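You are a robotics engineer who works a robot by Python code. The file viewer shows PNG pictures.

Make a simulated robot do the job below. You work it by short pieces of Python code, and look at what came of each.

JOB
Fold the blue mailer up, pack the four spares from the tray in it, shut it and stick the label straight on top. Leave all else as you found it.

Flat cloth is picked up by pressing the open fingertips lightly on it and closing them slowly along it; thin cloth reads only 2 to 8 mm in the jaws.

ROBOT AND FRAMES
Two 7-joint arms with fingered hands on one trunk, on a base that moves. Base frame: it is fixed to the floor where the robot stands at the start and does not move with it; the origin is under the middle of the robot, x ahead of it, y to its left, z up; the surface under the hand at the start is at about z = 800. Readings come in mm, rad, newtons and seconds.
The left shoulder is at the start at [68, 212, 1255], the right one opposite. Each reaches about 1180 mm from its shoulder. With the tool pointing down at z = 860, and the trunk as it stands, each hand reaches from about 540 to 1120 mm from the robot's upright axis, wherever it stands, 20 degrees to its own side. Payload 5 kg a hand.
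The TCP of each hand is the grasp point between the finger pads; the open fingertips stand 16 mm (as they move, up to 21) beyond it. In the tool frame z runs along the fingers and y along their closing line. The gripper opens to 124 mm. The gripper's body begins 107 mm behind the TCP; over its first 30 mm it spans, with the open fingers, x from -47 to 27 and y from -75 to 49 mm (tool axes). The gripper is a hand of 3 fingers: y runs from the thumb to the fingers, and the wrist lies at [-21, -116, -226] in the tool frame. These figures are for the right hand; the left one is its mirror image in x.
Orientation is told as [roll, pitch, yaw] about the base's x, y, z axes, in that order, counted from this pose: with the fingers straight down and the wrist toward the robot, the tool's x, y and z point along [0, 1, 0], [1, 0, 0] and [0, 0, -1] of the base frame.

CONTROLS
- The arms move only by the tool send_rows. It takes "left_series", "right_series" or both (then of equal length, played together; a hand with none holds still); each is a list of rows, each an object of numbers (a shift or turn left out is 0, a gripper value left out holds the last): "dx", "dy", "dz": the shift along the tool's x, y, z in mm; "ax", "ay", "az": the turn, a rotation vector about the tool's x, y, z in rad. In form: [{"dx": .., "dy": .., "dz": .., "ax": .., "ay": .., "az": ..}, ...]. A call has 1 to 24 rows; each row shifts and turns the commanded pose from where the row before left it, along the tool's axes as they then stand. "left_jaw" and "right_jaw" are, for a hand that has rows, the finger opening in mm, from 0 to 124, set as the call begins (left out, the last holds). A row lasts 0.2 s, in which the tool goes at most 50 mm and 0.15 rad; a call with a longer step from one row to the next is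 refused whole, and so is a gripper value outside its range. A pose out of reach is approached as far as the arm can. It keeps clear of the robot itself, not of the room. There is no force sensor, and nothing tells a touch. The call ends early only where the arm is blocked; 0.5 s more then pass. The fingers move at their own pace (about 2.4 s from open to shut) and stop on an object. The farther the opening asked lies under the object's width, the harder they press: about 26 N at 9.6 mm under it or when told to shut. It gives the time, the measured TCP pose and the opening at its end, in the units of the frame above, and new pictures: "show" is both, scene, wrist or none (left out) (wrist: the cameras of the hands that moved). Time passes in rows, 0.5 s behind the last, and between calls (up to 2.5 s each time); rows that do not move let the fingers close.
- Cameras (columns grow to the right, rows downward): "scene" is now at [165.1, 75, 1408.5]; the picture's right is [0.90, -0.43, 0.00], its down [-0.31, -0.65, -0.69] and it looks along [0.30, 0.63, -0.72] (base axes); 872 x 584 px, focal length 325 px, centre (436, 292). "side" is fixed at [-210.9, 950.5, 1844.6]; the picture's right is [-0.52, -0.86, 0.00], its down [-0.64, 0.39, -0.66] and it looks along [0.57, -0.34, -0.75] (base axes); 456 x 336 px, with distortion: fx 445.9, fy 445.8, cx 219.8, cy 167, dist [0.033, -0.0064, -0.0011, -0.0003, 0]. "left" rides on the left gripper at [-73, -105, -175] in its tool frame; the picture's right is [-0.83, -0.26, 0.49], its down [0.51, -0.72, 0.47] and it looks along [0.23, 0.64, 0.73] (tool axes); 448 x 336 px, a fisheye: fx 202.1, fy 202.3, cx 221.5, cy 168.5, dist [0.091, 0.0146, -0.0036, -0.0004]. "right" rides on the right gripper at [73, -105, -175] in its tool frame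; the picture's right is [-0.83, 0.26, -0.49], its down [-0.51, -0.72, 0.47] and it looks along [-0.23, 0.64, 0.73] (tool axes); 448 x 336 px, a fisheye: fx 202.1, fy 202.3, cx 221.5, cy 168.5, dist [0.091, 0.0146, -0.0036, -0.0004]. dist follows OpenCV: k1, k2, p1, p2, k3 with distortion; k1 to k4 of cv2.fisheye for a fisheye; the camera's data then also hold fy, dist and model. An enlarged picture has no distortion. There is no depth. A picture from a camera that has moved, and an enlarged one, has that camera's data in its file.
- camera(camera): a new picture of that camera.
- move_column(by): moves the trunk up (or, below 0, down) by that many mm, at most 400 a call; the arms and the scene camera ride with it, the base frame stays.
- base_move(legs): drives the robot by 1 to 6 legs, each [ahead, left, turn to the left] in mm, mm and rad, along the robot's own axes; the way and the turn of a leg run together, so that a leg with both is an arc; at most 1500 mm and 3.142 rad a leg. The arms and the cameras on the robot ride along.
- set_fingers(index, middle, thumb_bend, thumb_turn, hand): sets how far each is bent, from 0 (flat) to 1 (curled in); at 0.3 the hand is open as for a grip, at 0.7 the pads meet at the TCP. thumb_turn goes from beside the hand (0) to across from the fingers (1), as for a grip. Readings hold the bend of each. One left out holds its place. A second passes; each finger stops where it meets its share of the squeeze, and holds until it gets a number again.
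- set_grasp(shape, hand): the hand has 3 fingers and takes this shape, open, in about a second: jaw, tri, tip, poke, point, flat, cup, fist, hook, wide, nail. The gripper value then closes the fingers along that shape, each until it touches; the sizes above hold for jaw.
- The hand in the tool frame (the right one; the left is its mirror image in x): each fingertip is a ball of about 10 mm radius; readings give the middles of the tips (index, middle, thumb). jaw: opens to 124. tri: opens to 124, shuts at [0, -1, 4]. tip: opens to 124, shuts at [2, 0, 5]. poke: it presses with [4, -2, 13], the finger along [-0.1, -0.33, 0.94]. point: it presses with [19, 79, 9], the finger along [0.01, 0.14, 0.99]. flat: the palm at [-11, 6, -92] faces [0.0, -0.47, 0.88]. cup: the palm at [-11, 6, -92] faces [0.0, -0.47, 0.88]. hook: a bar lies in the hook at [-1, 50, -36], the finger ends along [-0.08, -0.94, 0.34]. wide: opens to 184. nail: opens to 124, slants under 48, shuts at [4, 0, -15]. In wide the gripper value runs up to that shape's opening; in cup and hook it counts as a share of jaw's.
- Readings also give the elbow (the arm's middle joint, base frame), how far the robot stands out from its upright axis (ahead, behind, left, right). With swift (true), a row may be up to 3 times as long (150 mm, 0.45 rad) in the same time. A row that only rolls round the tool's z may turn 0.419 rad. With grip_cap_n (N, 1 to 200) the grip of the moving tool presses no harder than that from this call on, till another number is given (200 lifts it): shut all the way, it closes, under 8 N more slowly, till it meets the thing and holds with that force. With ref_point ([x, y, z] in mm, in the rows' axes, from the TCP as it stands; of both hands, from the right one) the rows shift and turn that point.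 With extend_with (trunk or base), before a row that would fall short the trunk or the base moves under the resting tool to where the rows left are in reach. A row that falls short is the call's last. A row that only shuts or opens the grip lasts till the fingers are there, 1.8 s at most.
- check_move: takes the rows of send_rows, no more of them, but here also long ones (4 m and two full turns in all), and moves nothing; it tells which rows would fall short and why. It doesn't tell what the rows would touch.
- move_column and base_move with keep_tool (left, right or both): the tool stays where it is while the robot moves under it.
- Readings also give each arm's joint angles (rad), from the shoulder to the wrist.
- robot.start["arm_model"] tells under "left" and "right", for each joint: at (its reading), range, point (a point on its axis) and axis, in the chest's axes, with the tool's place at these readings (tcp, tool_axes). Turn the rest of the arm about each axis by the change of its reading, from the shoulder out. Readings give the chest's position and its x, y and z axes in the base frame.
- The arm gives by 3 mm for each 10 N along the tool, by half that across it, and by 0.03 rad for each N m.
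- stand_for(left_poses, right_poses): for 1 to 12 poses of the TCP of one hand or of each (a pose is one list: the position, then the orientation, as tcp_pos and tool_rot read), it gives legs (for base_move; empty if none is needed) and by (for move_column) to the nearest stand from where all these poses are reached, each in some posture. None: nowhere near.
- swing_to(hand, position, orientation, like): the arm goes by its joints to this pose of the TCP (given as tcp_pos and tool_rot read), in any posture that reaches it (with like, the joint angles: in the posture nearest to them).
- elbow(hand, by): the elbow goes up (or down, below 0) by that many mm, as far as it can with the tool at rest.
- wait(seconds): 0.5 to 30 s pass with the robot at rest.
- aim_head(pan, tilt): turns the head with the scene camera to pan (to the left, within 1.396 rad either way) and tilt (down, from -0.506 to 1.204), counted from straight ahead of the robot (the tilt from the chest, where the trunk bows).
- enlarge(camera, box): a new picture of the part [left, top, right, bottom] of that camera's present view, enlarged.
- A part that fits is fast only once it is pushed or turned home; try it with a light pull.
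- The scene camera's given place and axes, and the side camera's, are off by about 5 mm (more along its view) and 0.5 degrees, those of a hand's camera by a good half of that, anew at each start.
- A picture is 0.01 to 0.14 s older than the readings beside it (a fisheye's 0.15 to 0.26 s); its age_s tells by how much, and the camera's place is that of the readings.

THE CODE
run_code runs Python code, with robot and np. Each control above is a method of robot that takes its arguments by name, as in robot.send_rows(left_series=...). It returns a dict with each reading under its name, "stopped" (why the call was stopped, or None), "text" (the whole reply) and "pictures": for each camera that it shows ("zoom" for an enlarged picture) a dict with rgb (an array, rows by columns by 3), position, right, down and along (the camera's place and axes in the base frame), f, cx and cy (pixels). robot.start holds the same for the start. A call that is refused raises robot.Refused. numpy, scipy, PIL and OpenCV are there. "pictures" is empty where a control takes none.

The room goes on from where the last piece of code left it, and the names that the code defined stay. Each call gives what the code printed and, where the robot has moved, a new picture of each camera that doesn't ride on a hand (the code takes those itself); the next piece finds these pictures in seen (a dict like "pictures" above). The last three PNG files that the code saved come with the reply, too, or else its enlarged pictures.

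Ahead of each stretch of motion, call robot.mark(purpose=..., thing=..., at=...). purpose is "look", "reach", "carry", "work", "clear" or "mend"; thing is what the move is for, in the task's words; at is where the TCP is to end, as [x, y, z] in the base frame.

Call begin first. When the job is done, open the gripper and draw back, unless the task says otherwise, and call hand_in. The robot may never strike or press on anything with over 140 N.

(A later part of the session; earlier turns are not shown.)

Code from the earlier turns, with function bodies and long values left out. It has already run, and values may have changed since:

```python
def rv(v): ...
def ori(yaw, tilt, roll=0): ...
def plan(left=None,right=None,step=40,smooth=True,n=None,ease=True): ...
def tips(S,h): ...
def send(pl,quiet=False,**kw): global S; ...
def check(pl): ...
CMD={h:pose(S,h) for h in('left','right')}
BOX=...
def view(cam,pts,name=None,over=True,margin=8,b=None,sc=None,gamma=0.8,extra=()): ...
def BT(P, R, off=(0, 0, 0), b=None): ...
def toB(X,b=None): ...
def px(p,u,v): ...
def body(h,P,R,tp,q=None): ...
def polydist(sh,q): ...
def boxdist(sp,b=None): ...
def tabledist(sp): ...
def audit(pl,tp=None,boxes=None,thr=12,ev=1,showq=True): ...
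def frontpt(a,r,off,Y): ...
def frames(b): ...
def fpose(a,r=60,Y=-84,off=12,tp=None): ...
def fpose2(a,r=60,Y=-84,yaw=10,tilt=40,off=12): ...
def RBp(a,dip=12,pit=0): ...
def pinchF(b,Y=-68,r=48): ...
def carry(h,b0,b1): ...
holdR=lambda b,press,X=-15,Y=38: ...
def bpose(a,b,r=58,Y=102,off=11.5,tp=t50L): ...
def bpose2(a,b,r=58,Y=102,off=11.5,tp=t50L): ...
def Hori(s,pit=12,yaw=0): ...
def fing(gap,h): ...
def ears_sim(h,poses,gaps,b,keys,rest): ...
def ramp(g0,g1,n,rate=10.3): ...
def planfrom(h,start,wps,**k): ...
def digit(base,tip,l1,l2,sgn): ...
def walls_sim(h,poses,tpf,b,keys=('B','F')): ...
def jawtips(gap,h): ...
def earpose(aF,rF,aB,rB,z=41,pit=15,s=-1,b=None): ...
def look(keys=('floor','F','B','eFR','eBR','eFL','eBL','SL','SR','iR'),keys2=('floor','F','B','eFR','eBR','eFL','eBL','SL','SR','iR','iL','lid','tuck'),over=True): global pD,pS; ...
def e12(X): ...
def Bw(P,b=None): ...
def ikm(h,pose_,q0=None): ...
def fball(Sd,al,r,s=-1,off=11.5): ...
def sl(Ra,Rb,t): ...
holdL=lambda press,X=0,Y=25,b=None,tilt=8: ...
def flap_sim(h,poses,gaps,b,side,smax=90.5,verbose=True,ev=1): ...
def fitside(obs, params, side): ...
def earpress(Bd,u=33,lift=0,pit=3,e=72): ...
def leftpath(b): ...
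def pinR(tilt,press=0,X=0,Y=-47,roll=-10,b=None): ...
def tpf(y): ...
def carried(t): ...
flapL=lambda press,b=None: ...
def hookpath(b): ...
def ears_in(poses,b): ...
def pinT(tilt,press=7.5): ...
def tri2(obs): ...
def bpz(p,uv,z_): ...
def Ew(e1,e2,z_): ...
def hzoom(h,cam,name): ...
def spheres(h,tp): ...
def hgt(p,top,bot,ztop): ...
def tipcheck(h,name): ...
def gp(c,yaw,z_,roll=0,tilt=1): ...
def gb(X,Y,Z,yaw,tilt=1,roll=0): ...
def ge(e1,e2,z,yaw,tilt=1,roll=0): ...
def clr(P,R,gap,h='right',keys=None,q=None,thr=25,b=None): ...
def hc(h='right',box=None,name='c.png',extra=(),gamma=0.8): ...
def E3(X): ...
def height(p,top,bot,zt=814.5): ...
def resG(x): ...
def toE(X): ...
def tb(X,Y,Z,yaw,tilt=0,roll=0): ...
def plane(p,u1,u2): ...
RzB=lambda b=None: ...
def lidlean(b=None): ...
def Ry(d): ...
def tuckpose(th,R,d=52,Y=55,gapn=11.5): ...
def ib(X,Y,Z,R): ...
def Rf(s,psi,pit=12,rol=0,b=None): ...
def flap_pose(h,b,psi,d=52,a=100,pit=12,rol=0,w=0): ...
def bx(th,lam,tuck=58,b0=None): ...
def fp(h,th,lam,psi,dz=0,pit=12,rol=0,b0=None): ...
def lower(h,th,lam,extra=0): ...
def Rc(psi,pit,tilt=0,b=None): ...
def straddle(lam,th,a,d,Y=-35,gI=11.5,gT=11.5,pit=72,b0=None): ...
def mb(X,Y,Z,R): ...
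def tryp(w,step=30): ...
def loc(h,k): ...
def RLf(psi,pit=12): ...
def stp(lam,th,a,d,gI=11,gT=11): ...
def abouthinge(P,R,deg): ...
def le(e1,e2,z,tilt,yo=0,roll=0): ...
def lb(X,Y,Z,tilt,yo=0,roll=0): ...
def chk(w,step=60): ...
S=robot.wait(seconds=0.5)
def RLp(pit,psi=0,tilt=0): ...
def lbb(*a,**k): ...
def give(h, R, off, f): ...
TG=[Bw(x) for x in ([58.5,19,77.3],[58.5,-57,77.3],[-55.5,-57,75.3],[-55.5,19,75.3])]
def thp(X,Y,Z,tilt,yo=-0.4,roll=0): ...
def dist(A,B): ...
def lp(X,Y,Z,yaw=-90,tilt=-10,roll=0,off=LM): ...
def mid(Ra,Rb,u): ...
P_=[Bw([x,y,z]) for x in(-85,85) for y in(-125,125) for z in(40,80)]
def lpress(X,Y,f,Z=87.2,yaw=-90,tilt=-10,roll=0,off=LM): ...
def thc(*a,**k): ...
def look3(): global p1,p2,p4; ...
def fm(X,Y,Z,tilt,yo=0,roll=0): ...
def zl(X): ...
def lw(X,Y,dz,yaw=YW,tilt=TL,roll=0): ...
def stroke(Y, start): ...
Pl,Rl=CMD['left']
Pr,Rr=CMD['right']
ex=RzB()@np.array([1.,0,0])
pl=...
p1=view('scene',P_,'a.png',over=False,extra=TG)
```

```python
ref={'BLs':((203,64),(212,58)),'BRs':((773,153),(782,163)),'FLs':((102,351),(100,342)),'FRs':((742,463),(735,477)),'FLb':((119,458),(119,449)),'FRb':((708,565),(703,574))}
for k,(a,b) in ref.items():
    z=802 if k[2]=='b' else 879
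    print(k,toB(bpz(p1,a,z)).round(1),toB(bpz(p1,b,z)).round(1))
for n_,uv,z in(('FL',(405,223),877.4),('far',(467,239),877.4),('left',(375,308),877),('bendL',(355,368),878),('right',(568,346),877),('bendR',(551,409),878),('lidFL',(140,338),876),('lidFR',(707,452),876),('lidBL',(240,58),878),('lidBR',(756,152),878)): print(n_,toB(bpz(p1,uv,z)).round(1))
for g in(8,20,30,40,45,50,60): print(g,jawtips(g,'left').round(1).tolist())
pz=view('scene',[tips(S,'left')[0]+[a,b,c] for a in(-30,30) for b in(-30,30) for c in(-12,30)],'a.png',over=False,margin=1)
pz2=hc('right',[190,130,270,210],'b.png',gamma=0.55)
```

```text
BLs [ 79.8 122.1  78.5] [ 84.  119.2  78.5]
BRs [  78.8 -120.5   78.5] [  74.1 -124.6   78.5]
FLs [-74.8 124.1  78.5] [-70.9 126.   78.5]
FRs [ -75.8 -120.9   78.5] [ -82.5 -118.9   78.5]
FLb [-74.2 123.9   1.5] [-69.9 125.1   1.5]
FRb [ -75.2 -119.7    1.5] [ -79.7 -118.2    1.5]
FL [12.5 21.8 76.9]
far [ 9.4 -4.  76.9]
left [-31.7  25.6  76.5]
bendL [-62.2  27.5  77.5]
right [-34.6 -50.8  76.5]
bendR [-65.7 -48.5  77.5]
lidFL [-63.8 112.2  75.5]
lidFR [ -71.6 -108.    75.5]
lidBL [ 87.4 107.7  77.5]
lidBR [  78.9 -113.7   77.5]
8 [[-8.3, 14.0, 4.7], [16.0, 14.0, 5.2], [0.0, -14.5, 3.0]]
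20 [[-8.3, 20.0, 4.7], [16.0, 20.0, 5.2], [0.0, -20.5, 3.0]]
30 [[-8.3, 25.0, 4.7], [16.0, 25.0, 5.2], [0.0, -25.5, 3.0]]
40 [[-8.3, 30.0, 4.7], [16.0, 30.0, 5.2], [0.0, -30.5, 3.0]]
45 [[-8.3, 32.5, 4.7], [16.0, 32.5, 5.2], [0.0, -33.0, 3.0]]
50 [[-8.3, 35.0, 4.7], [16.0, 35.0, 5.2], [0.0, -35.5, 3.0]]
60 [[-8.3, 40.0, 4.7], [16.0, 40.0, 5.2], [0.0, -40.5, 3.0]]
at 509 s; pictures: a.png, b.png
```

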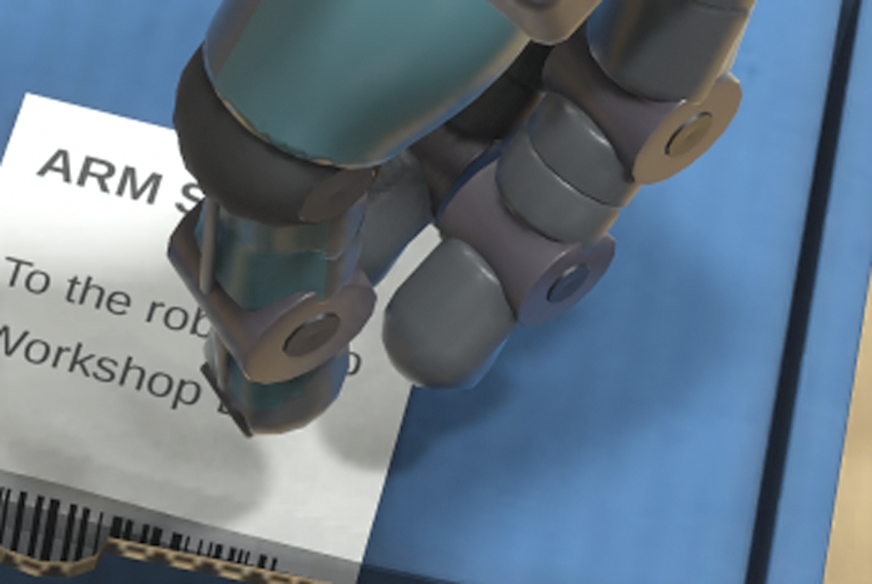

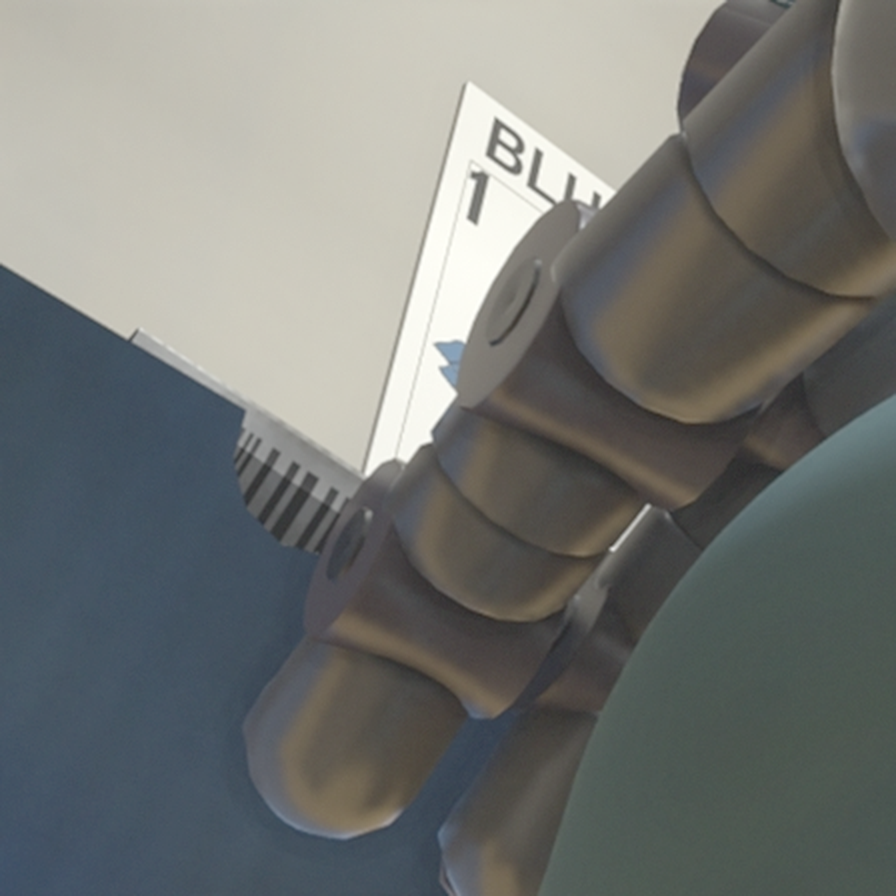

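```python
c=Bw([-0.6,-0.8,0]); BOX['x'],BOX['y'],BOX['yaw']=float(c[0]),float(c[1]),4.0
for k,(a,b) in ref.items(): print(k,toB(bpz(p1,b,802 if k[2]=='b' else 879)).round(1))
for n_,uv,z in(('FL',(405,223),877.4),('far',(467,239),877.4),('left',(375,308),877),('right',(568,346),877),('lidFL',(140,338),876),('lidFR',(707,452),876),('lidBL',(240,58),878),('lidBR',(756,152),878),('wallL',(113,346),878.5),('wallR',(720,470),878.5)): print(n_,toB(bpz(p1,uv,z)).round(1))
BOX['F']=90.5; BOX['B']=81
tL=jawtips(96,'left'); LM=(tL[0]+tL[1])/2; tR=jawtips(45,'right'); FM=(tR[0]+tR[1])/2
def lw(X,Y,dz,yaw=-90,tilt=-7,roll=0):
    R=rv([0,-np.arctan(2.3/148),0])@ori(yaw,tilt,roll); P,R=BT([X,Y,zl(X)+dz],R,LM); return (P-np.array([0.5,-0.8,-0.7]),R)
def fm(X,Y,Z,tilt,yo=0,roll=0): P,R=BT([X,Y,Z],ori(yo,tilt,roll),FM); return (P-np.array([0.6,-0.5,0.3]),R)
print(toB(CMD['left'][0]+CMD['left'][1]@LM),toB(CMD['right'][0]+CMD['right'][1]@FM))
wl=[lw(-8,-50,42,-58,-11),lw(-12,-22,30,-84,-8),lw(-15,-14,12)]
wr=[fm(-103,-32,92,55),fm(-90,-68,110,54),fm(-64,-84,104,54),fm(-57,-85,92,54)]
pl=plan(left=wl,right=wr,step=26)
n=len(pl['left'])
tp={'left':lambda i:jawtips(min(96,8+10*(i+1)),'left'),'right':lambda i:jawtips(min(45,10+10*(i+1)),'right')}
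audit(pl,tp,thr=9); check(pl)
for i,(P,R) in enumerate(pl['left']): print(toB(tp['left'](i)@R.T+P).round().tolist(),toB(tp['right'](i)@pl['right'][i][1].T+pl['right'][i][0]).round().tolist())
```

```text
BLs [ 80.  123.1  78.5]
BRs [  79.4 -120.8   78.5]
FLs [-75.1 124.   78.5]
FRs [ -77.3 -121.2   78.5]
FLb [-74.  123.2   1.5]
FRb [ -74.5 -120.3    1.5]
FL [12.2 23.1 76.9]
far [10.1 -2.8 76.9]
left [-32.1  25.2  76.5]
right [-32.  -51.3  76.5]
lidFL [-67.5 110.5  75.5]
lidFR [ -66.8 -109.9   75.5]
lidBL [ 83.8 111.8  77.5]
lidBR [  83.7 -109.8   77.5]
wallL [-75.4 118.7  78. ]
wallR [ -75.2 -115.5   78. ]
[ -5.06 -70.17 101.94] [-93.26 -20.8   65.17]
0 hands 37 thumb/middle
8 r lid 7 middle; r tuck 7 middle
9 r lid -0 middle; r tuck -0 middle; r dR 8 middle
10 l lid 5 index; r F 9 thumb; r lid -4 middle; r tuck -3 middle; r dR 5 middle
left q end [ 1.46  0.56 -1.61  1.59  1.71 -1.01 -0.9 ] min margin 0.67 j 4 elb [  41.  878. 1240.]
right q end [-0.01  0.38 -0.66  2.03  1.76  0.98 -1.63] min margin 0.43 j 4 elb [-156.  -30.  916.]
11 rows: every row is in reach
left fingertips at the last pose, as now bent (base frame): [[362.0, 506.0, 904.0], [385.0, 507.0, 904.0], [368.0, 535.0, 908.0]]
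right fingertips at the last pose, as now bent (base frame): [[329.0, 401.0, 878.0], [331.0, 376.0, 878.0], [310.0, 390.0, 854.0]]
[[-42.0, -53.0, 115.0], [-27.0, -34.0, 115.0], [-65.0, -23.0, 126.0]] [[-104.0, -10.0, 60.0], [-103.0, -34.0, 60.0], [-128.0, -19.0, 28.0]]
[[-38.0, -48.0, 122.0], [-21.0, -31.0, 122.0], [-66.0, -10.0, 134.0]] [[-105.0, -13.0, 74.0], [-104.0, -37.0, 74.0], [-135.0, -22.0, 34.0]]
[[-35.0, -43.0, 129.0], [-16.0, -28.0, 129.0], [-65.0, 6.0, 143.0]] [[-105.0, -18.0, 88.0], [-105.0, -42.0, 88.0], [-141.0, -27.0, 40.0]]
[[-31.0, -39.0, 132.0], [-11.0, -25.0, 132.0], [-62.0, 21.0, 147.0]] [[-103.0, -26.0, 98.0], [-102.0, -51.0, 98.0], [-142.0, -35.0, 46.0]]
[[-29.0, -35.0, 132.0], [-7.0, -23.0, 132.0], [-58.0, 37.0, 148.0]] [[-99.0, -39.0, 105.0], [-99.0, -63.0, 105.0], [-139.0, -47.0, 53.0]]
[[-26.0, -32.0, 130.0], [-4.0, -22.0, 130.0], [-52.0, 52.0, 146.0]] [[-94.0, -51.0, 109.0], [-93.0, -75.0, 109.0], [-133.0, -59.0, 57.0]]
[[-24.0, -29.0, 127.0], [-1.0, -22.0, 126.0], [-45.0, 66.0, 144.0]] [[-86.0, -60.0, 110.0], [-86.0, -84.0, 109.0], [-126.0, -68.0, 58.0]]
[[-23.0, -26.0, 122.0], [0.0, -21.0, 122.0], [-37.0, 80.0, 140.0]] [[-75.0, -67.0, 107.0], [-74.0, -92.0, 107.0], [-114.0, -76.0, 55.0]]
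[[-25.0, -22.0, 116.0], [-1.0, -19.0, 116.0], [-28.0, 93.0, 134.0]] [[-64.0, -71.0, 103.0], [-64.0, -96.0, 103.0], [-104.0, -80.0, 51.0]]
[[-27.0, -16.0, 105.0], [-2.0, -15.0, 105.0], [-22.0, 100.0, 121.0]] [[-59.0, -72.0, 96.0], [-59.0, -96.0, 96.0], [-99.0, -80.0, 44.0]]
[[-28.0, -13.0, 98.0], [-3.0, -13.0, 98.0], [-20.0, 102.0, 114.0]] [[-58.0, -72.0, 92.0], [-57.0, -97.0, 92.0], [-98.0, -81.0, 40.0]]
at 509 s; pictures: scene, side
```

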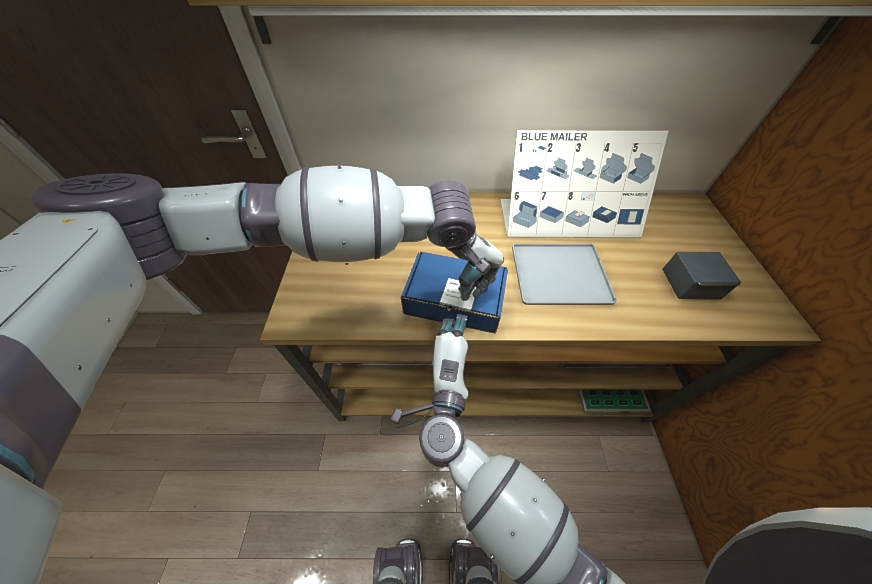

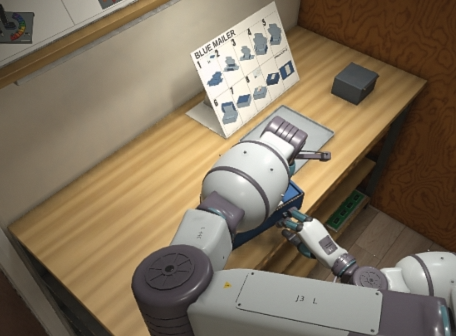

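```python
BOX['lid']=100.1
robot.mark(purpose='mend',thing='label',at=wl[-1][0].round().tolist())
send(pl,left_jaw=96,right_jaw=45,grip_cap_n=200)
print(toB(tips(S,'left')).round(1),toB(tips(S,'right')).round(1))
p1=view('scene',P_,'a.png',over=False); p2=hc('left',None,'b.png')
```

```text
left P [367.5 517.5 909.8] err [-1.3 -1.8 -1. ] [ 0.  -0.2  0. ] gap 96.3 bend [0.39, 0.39, 0.39, 0.99] elb [40.1, 878.3, 1236.7] 
   tips [[363.2, 460.6, 898.4], [388.5, 462.2, 898.2], [363.3, 576.8, 913.1]] tool [[-8.5, 57.4, 4.3], [16.8, 57.7, 4.9], [0.0, -59.4, 4.0]] 
   q [1.445, 0.559, -1.597, 1.597, 1.698, -1.016, -0.899]
right P [318.5 390.2 870. ] err [ 2.1 -0.7  1.2] [-0.1 -0.2 -0.1] gap 41.3 bend [0.55, 0.56, 0.57, 1.0] elb [-157.5, -28.2, 917.2] 
   tips [[340.5, 400.2, 892.9], [341.9, 375.6, 893.2], [302.9, 389.2, 840.6]] tool [[8.5, 31.8, 4.9], [-16.2, 31.9, 4.5], [0.1, -33.0, 4.5]] 
   q [-0.016, 0.38, -0.658, 2.025, 1.754, 0.986, -1.63]
[[-29.1 -14.3  97.9]
 [ -3.8 -14.5  97.7]
 [-21.  101.6 112.6]] [[-56.  -73.   92.4]
 [-56.3 -97.6  92.7]
 [-94.3 -81.4  40.1]]
at 512 s; pictures: scene, side, a.png, b.png
```

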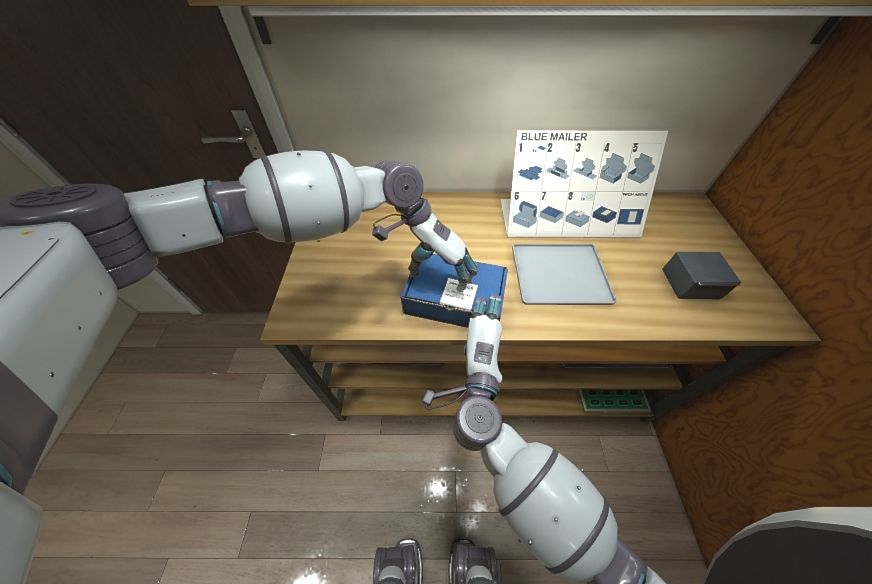

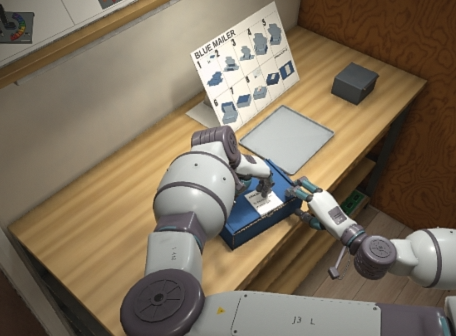

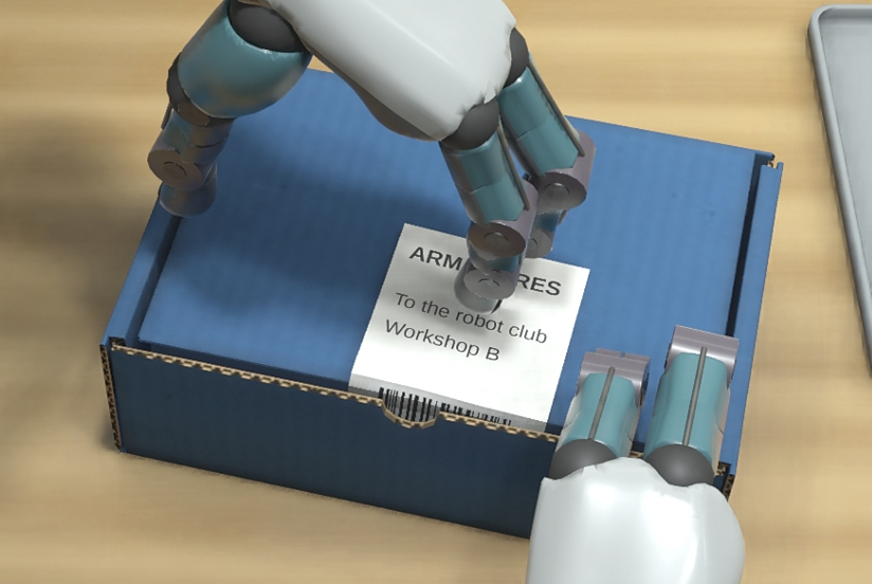

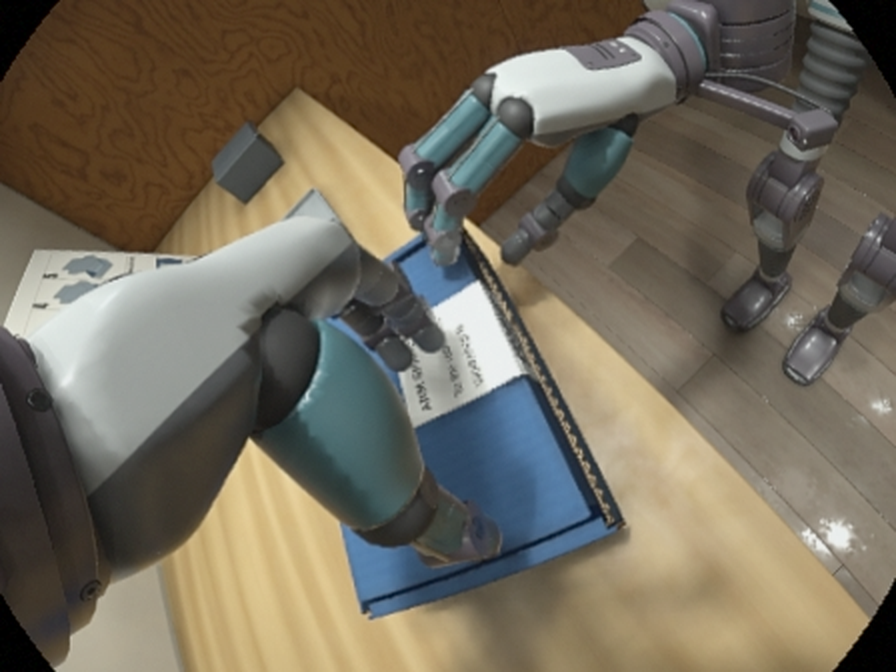

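```python
pL=[lw(-15,-14,7),lw(-15,-14,2.5),lw(-15,-14,-0.8),lw(-15,-14,-2.3),lw(-13,-14,-2.3),lw(-8,-14.2,-2.3),lw(-2,-14.5,-2.3),lw(3,-14.8,-2.3),lw(6,-15,-2.3)]
pR=[fm(-57.5,-85,87,54),fm(-58,-85,83,54),fm(-58.5,-85,80.5,54)]; pR+=[pR[-1]]*(len(pL)-3)
robot.mark(purpose='mend',thing='label',at=pL[-1][0].round().tolist())
send({'left':pL,'right':pR})
print(toB(tips(S,'left')).round(1),toB(tips(S,'right')).round(1))
p1=view('scene',P_,'a.png',over=False); p2=hc('left',[170,100,300,230],'b.png')
p4=view('side',[Bw([x,y,z]) for x in(-85,80) for y in(-75,60) for z in(70,100)],'c.png',over=False,margin=3)
```

```text
left P [389.1 518.5 898.3] err [-0.7 -1.2  1.5] [-0.5 -0.2 -0.1] gap 96.2 bend [0.39, 0.39, 0.39, 0.99] elb [53.3, 864.8, 1228.6] 
   tips [[384.6, 461.5, 887.4], [409.3, 463.2, 887.4], [385.0, 577.8, 901.0]] tool [[-8.5, 57.4, 4.3], [16.2, 57.4, 4.8], [0.0, -59.4, 4.0]] 
   q [1.433, 0.52, -1.593, 1.513, 1.728, -1.016, -0.96]
right P [315.2 389.9 860.6] err [ 0.3 -0.9  3.3] [-0.1 -0.3 -0.2] gap 44.7 bend [0.56, 0.55, 0.56, 1.0] elb [-158.7, -29.7, 919.4] 
   tips [[337.5, 399.3, 883.0], [339.0, 376.9, 884.0], [298.7, 388.9, 830.9]] tool [[7.8, 31.6, 5.5], [-14.6, 32.3, 4.9], [0.2, -33.8, 3.9]] 
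   q [-0.019, 0.379, -0.663, 1.998, 1.73, 0.986, -1.599]
[[ -7.7 -14.9  86.9]
 [ 17.  -14.9  86.9]
 [  0.8 101.1 100.5]] [[-59.  -73.7  82.5]
 [-59.1 -96.1  83.5]
 [-98.5 -81.3  30.4]]
at 514 s; pictures: scene, side, a.png, b.png, c.png
```

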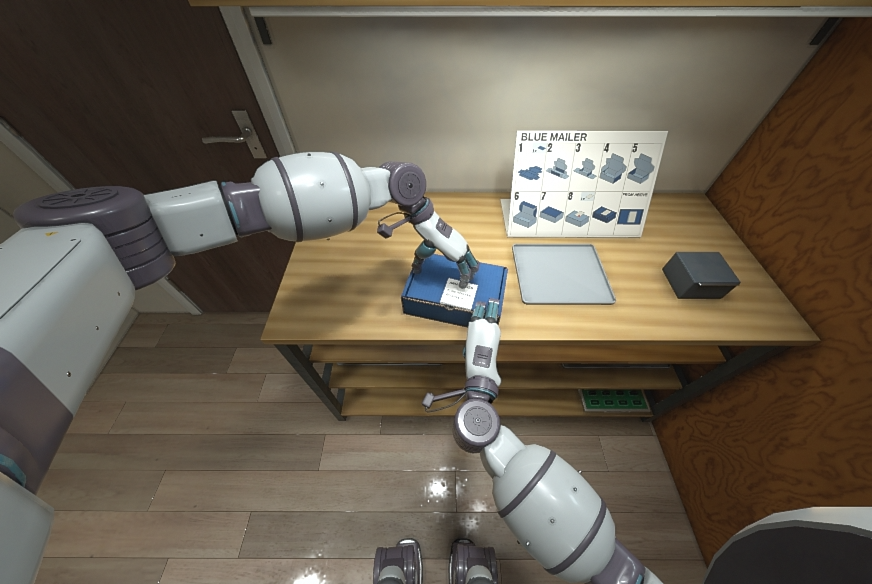

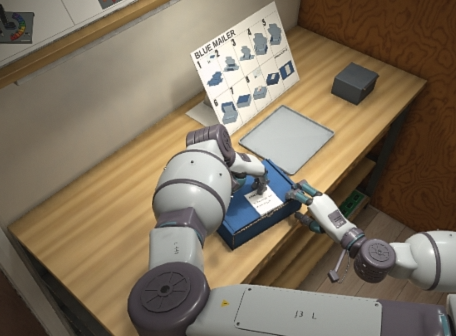

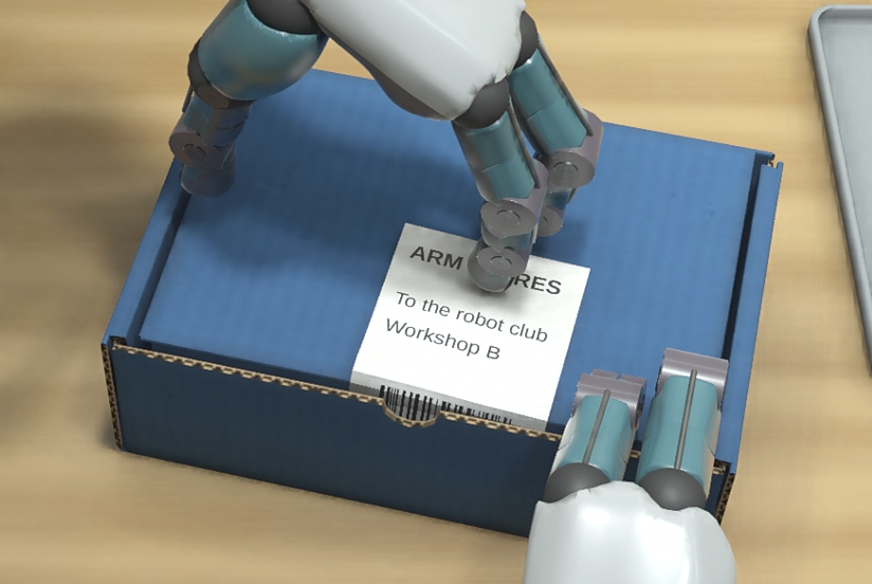

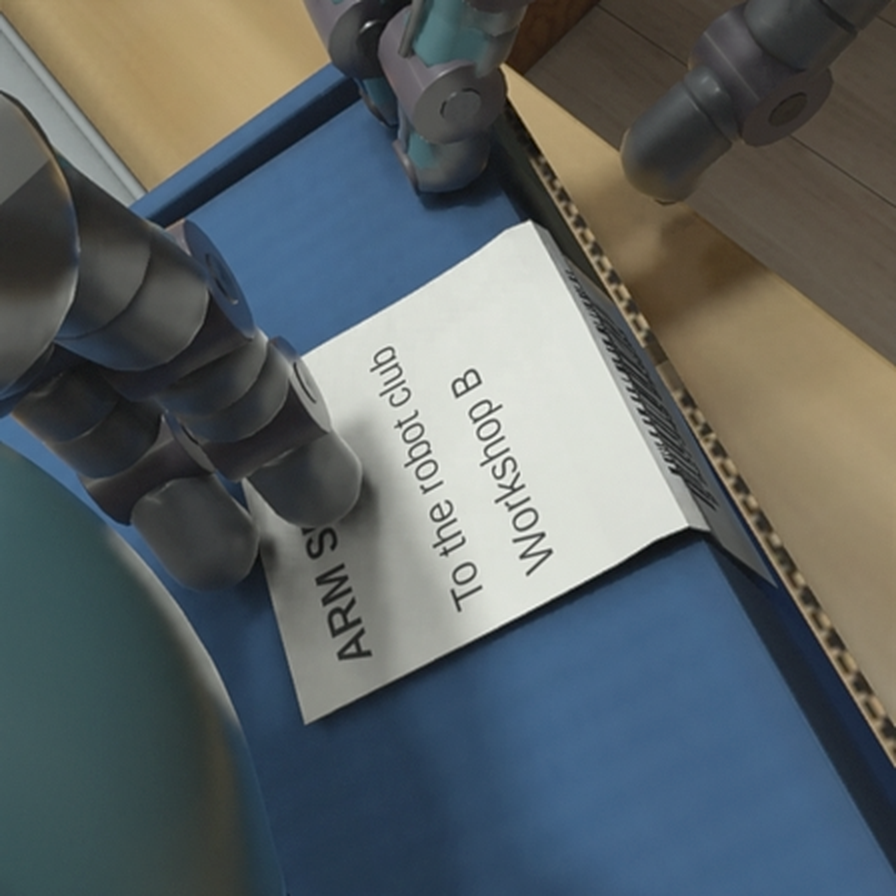

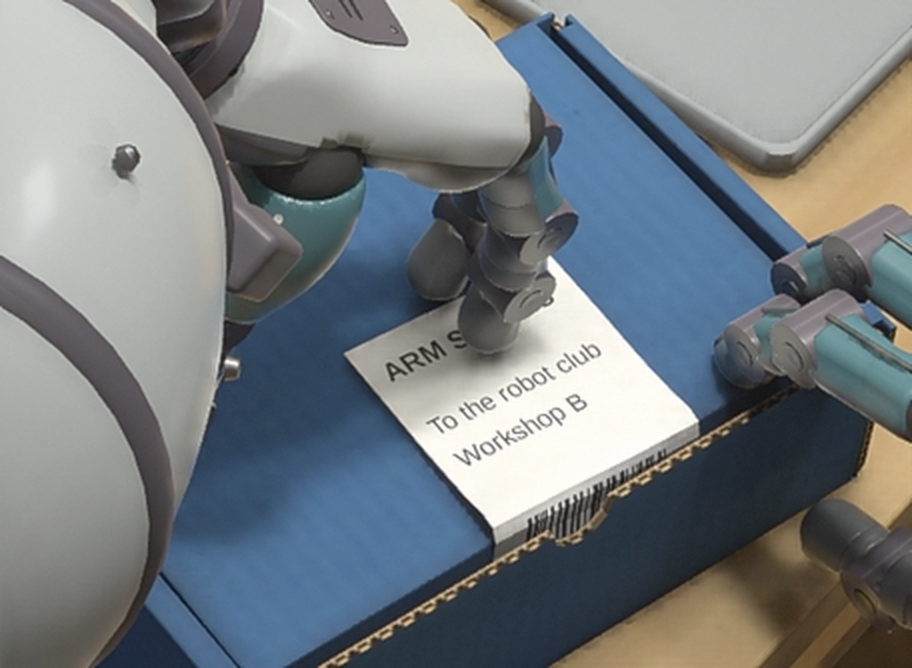

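```python
pa=view('scene',[Bw([x,y,z]) for x in(-80,-30) for y in(-60,40) for z in(70,85)],'a.png',over=False,margin=1)
pb=hc('left',[245,160,290,205],'b.png',gamma=0.6)
pc=view('side',[Bw([x,y,z]) for x in(-80,-35) for y in(-58,35) for z in(70,85)],'c.png',over=False,margin=1)
X,e=tri2([(p2,(690,528)),(p4,(493,530)),(p1,(354,368))]); print('humpL',toB(X).round(1),e)
X,e=tri2([(p2,(528,221)),(p4,(697,418)),(p1,(551,408))]); print('humpR',toB(X).round(1),e)
X,e=tri2([(p2,(305,722)),(p4,(345,353)),(p1,(405,223))]); print('FL',toB(X).round(1),e)
```

```text
humpL [-64.   27.   76.4] 2.0455887469475234
humpR [-65.3 -49.2  75.1] 3.170938403820128
FL [12.4 23.3 75.9] 1.6301494053922003
at 514 s; pictures: a.png, b.png, c.png
```

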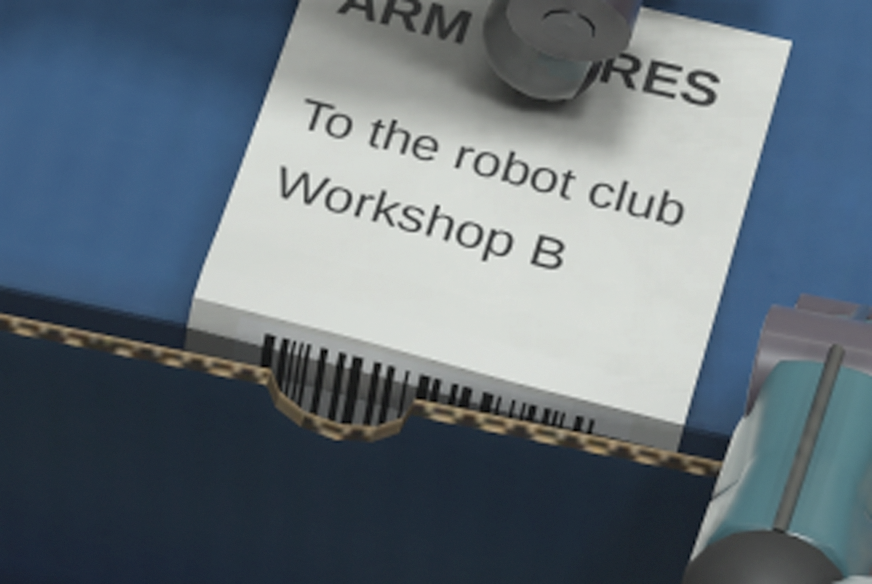

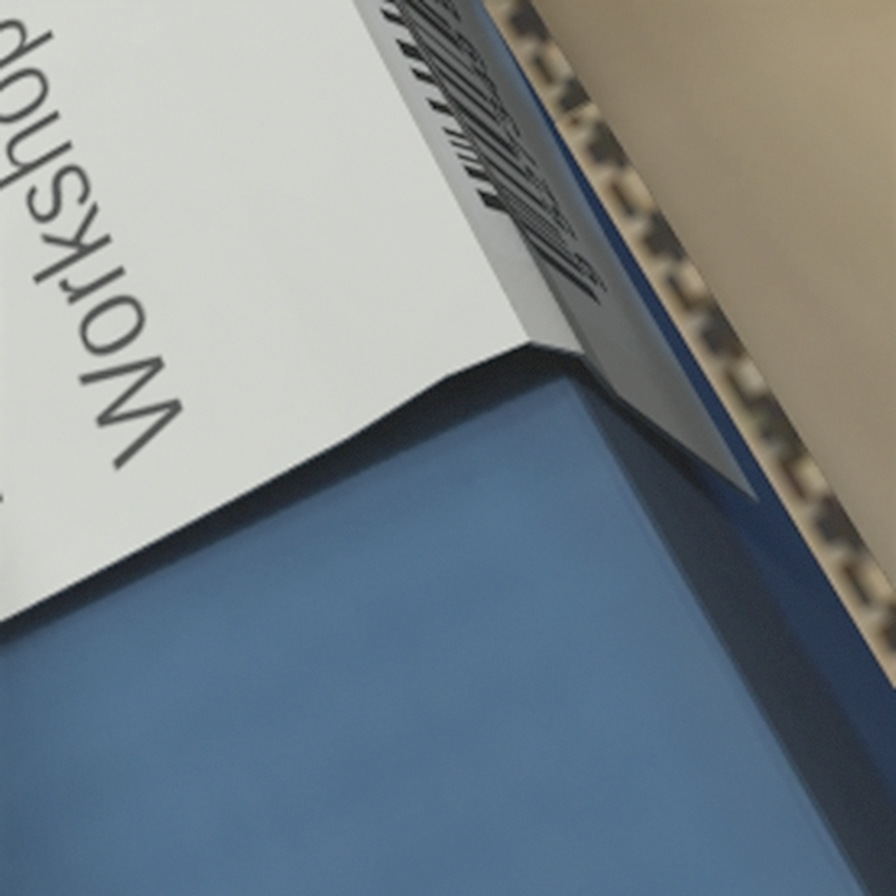

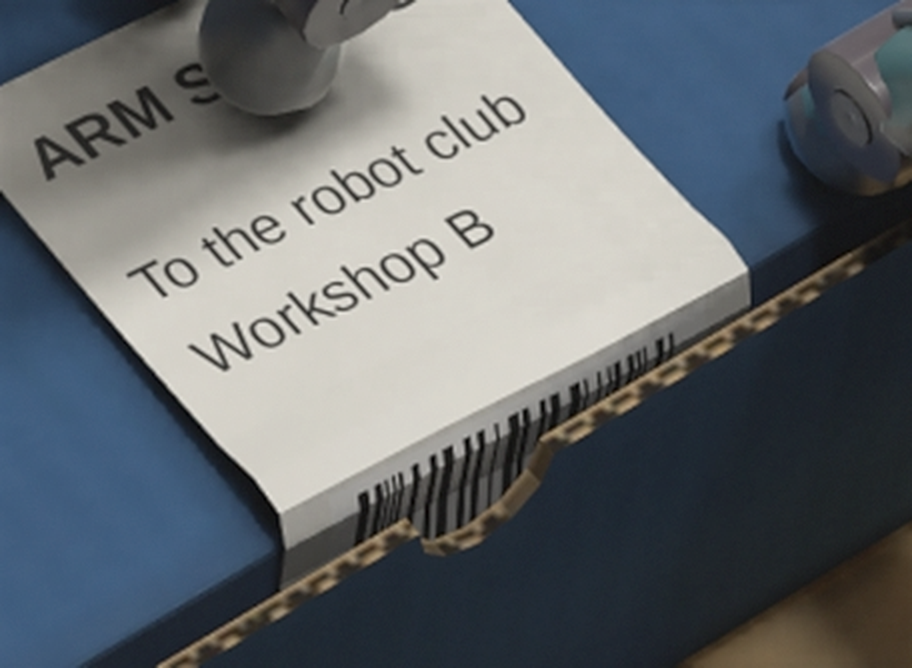

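```python
tR=jawtips(58,'right'); FM0=FM.copy(); FM=(tR[0]+tR[1])/2
tL=np.array([[-8.5,57.4,4.3],[16.5,57.5,4.8],[0,-59.4,4.0]]); LI=tL[0]
def li(X,Y,dz,yaw=-90,tilt=-7,roll=0,off=None):
    R=rv([0,-np.arctan(2.8/148),0])@ori(yaw,tilt,roll); P,R=BT([X,Y,zl(X)+dz],R,LI if off is None else off); return (P-np.array([-0.5,-1.2,-0.8]),R)
print(toB(CMD['left'][0]+CMD['left'][1]@LI),zl(-7))
Pr,Rr=CMD['right']
wr=[(Pr+[0,0,16],Rr),fm(-46,-55,106,48),fm(-39,-18,102,43),fm(-37.5,-13,90,42),fm(-37.5,-13,80.5,42)]
wl=[li(-5,-14.5,5),li(12,-14,9,roll=2),li(22,-14,6,roll=4),li(22,-14,-1.8,roll=4)]
pl=plan(left=wl,right=wr,step=20)
push=[li(x,-14,-1.8,roll=4) for x in(19,14,9,5,2)]
pl2={'left':pl['left']+push,'right':pl['right']+[pl['right'][-1]]*len(push)}
audit(pl2,{'left':tL,'right':tR},thr=6); check(pl2)
for i,(P,R) in enumerate(pl2['left']): print(toB(tL@R.T+P).round().tolist(),toB(tR@pl2['right'][i][1].T+pl2['right'][i][0]).round().tolist())
```

```text
[ -6.8  -13.65  84.94] 85.81013513513513
0 l lid 5 middle
2 hands 36 index/index
3 hands 39 index/index
4 hands 38 index/middle; l lid 5 index; r lid 6 middle
5 hands 39 index/middle; l lid 0 index; r lid -4 middle
6 hands 36 index/middle; l lid 0 index; r lid -4 middle
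7 hands 31 index/middle; l lid 0 index; r lid -4 middle
8 hands 26 index/middle; l lid 0 index; r lid -4 middle
9 hands 22 index/middle; l lid 0 index; r lid -4 middle
10 hands 19 index/middle; l lid 0 index; r lid -4 middle
left q end [ 1.43  0.53 -1.6   1.54  1.67 -0.96 -0.95] min margin 0.9 j 2 elb [  47.  869. 1232.]
right q end [ 0.07  0.23 -0.67  2.    2.04  1.03 -1.93] min margin 0.45 j 4 elb [-143.   51.  895.]
11 rows: every row is in reach
left fingertips at the last pose, as now bent (base frame): [[394.0, 465.0, 884.0], [419.0, 466.0, 886.0], [394.0, 580.0, 900.0]]
right fingertips at the last pose, as now bent (base frame): [[349.0, 473.0, 876.0], [351.0, 450.0, 877.0], [300.0, 462.0, 833.0]]
[[-5.0, -13.0, 90.0], [20.0, -13.0, 90.0], [3.0, 102.0, 105.0]] [[-55.0, -72.0, 99.0], [-55.0, -97.0, 99.0], [-103.0, -81.0, 36.0]]
[[0.0, -13.0, 94.0], [25.0, -13.0, 94.0], [8.0, 103.0, 109.0]] [[-51.0, -59.0, 106.0], [-51.0, -84.0, 105.0], [-102.0, -68.0, 46.0]]
[[10.0, -13.0, 96.0], [35.0, -13.0, 97.0], [18.0, 103.0, 111.0]] [[-45.0, -35.0, 105.0], [-45.0, -59.0, 105.0], [-100.0, -43.0, 49.0]]
[[20.0, -13.0, 95.0], [45.0, -13.0, 96.0], [27.0, 103.0, 110.0]] [[-41.0, -12.0, 103.0], [-41.0, -36.0, 103.0], [-99.0, -20.0, 50.0]]
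[[23.0, -13.0, 90.0], [48.0, -13.0, 92.0], [30.0, 103.0, 105.0]] [[-38.0, -0.0, 90.0], [-38.0, -25.0, 90.0], [-98.0, -9.0, 39.0]]
[[23.0, -13.0, 85.0], [48.0, -13.0, 87.0], [30.0, 103.0, 100.0]] [[-38.0, -0.0, 80.0], [-38.0, -25.0, 80.0], [-98.0, -9.0, 29.0]]
[[20.0, -13.0, 85.0], [45.0, -13.0, 87.0], [27.0, 103.0, 100.0]] [[-38.0, -0.0, 80.0], [-38.0, -25.0, 80.0], [-98.0, -9.0, 29.0]]
[[15.0, -13.0, 85.0], [40.0, -13.0, 87.0], [22.0, 103.0, 100.0]] [[-38.0, -0.0, 80.0], [-38.0, -25.0, 80.0], [-98.0, -9.0, 29.0]]
[[10.0, -13.0, 85.0], [35.0, -13.0, 87.0], [17.0, 103.0, 100.0]] [[-38.0, -0.0, 80.0], [-38.0, -25.0, 80.0], [-98.0, -9.0, 29.0]]
[[6.0, -13.0, 85.0], [31.0, -13.0, 87.0], [13.0, 103.0, 100.0]] [[-38.0, -0.0, 80.0], [-38.0, -25.0, 80.0], [-98.0, -9.0, 29.0]]
[[3.0, -13.0, 85.0], [28.0, -13.0, 87.0], [10.0, 103.0, 100.0]] [[-38.0, -0.0, 80.0], [-38.0, -25.0, 80.0], [-98.0, -9.0, 29.0]]
at 514 s; pictures: scene, side
```

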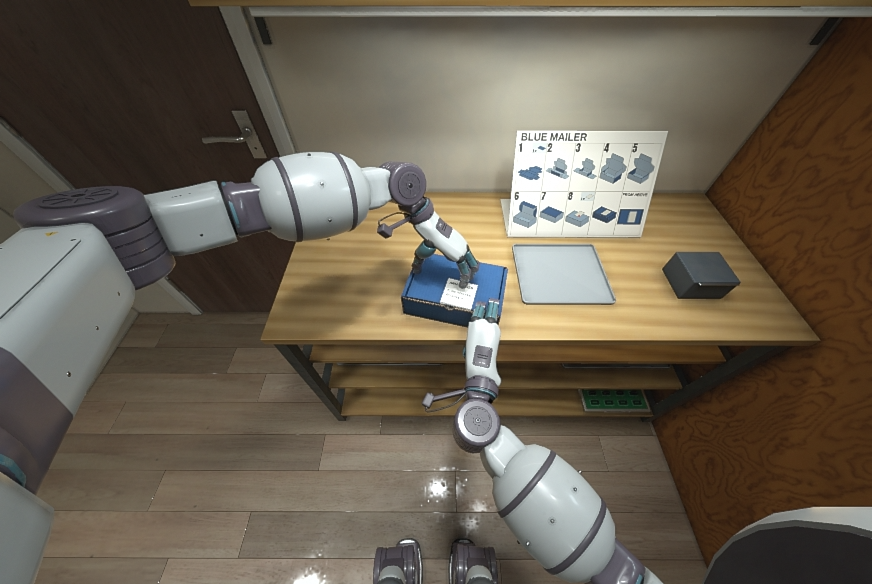

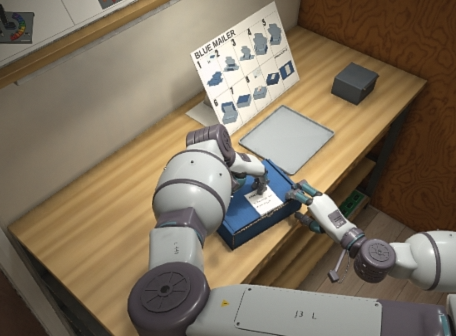

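```python
wr[-1]=fm(-37.5,-13,81.5,42)
pl=plan(left=wl,right=wr,n=8)
pl2={'left':pl['left']+push,'right':pl['right']+[pl['right'][-1]]*len(push)}
robot.mark(purpose='mend',thing='label',at=push[-1][0].round().tolist())
send(pl2,right_jaw=58)
print(toB(tips(S,'left')).round(1),toB(tips(S,'right')).round(1))
def look3(lb_=[170,100,300,230]):
    global p1,p2,p4
    p1=view('scene',P_,'a.png',over=False); p2=hc('left',lb_,'b.png')
    p4=view('side',[Bw([x,y,z]) for x in(-85,80) for y in(-75,60) for z in(70,100)],'c.png',over=False,margin=3)
look3()
```

```text
left P [402.5 520.7 898.7] err [ 4.3 -0.4  1.3] [-0.3 -0.6  0.9] gap 97.7 bend [0.38, 0.39, 0.39, 0.99] elb [47.0, 871.2, 1231.5] 
   tips [[401.9, 463.2, 886.2], [424.5, 465.7, 889.2], [397.1, 579.9, 901.6]] tool [[-6.8, 58.2, 5.2], [16.2, 57.6, 4.5], [0.0, -59.4, 4.0]] 
   q [1.436, 0.534, -1.595, 1.541, 1.66, -0.951, -0.932]
right P [321.3 463.6 860.6] err [-0.4  0.2  1.3] [-0.1 -0.7  0.1] gap 57.0 bend [0.52, 0.51, 0.52, 1.0] elb [-144.5, 47.9, 893.7] 
   tips [[351.3, 473.8, 881.8], [353.8, 450.9, 883.5], [294.9, 460.4, 830.4]] tool [[8.0, 36.9, 5.2], [-15.0, 38.7, 4.6], [-1.3, -40.0, 4.2]] 
   q [0.073, 0.227, -0.675, 2.004, 2.021, 1.031, -1.929]
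[[  9.6 -14.4  85.7]
 [ 32.4 -13.5  88.7]
 [ 13.  102.3 101.1]] [[-40.1  -0.3  81.3]
 [-39.2 -23.3  83. ]
 [-97.2  -9.8  29.9]]
at 517 s; pictures: scene, side, a.png, b.png, c.png
```

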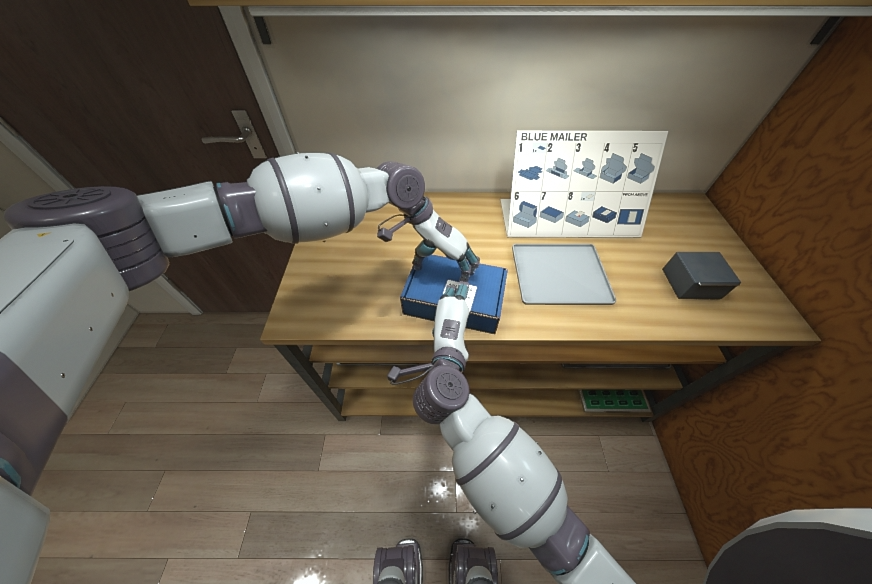

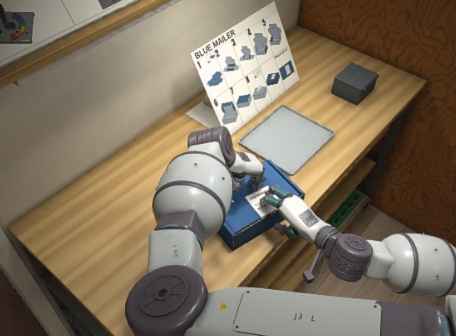

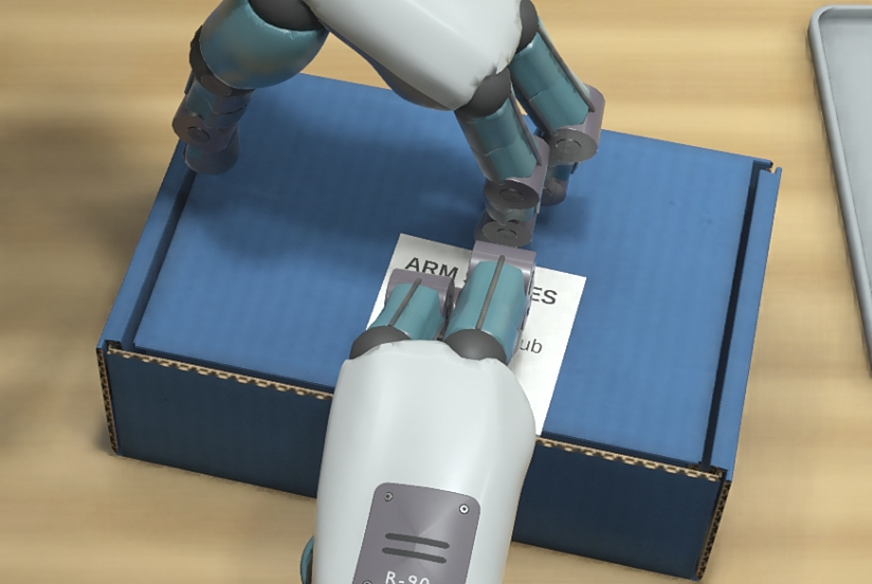

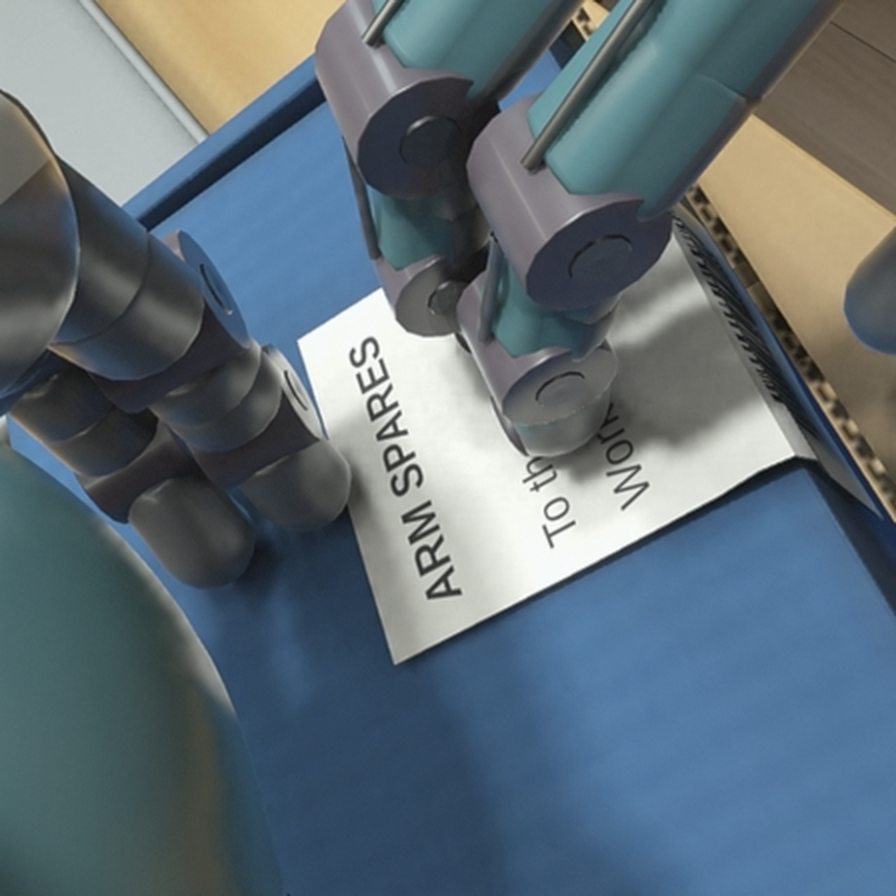

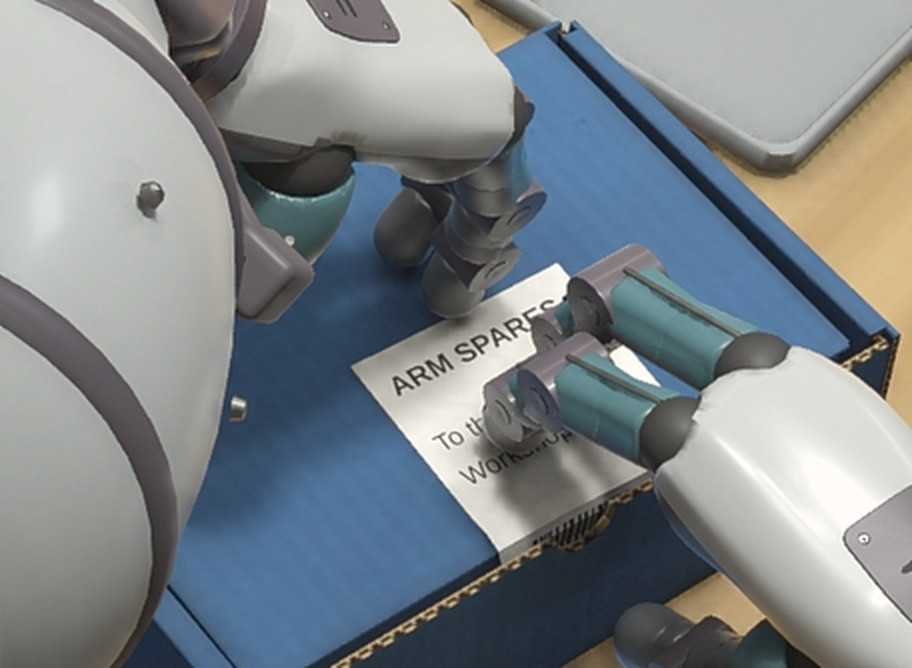

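```python
print('FL',toB(bpz(p1,(401,234),877)).round(1),toB(bpz(p2,(395,664),877)).round(1),toB(bpz(p4,(352,364),877)).round(1))
print('FR',toB(bpz(p1,(585,277),877)).round(1),toB(bpz(p2,(299,340),877)).round(1),toB(bpz(p4,(556,264),877)).round(1))
X,e=tri2([(p2,(395,664)),(p4,(352,364)),(p1,(401,234))]); print('FL',toB(X).round(1),e)
X,e=tri2([(p2,(299,340)),(p4,(556,264)),(p1,(585,277))]); print('FR',toB(X).round(1),e)
t=tips(S,'left'); ex=[t[0],t[0]-[0,0,10],t[1],t[1]-[0,0,10]]
pb=hc('left',[185,140,245,200],'b.png',extra=ex,gamma=0.6)
pc=view('side',[t[0]+[a,b,c] for a in(-22,22) for b in(-22,22) for c in(-10,10)],'c.png',over=False,margin=1,extra=ex,gamma=0.6)
p3=hc('right',[140,130,290,280],'a.png',gamma=0.55,extra=ex)
```

```text
FL [ 6.6 23.4 76.5] [ 7.7 25.7 76.5] [ 7.4 22.6 76.5]
FR [  2.8 -52.1  76.5] [  3.1 -49.5  76.5] [  2.6 -52.2  76.5]
FL [ 8.2 23.5 75. ] 1.476591921184414
FR [  4.  -52.3  74.5] 0.9701402297350608
at 517 s; pictures: b.png, c.png, a.png
```

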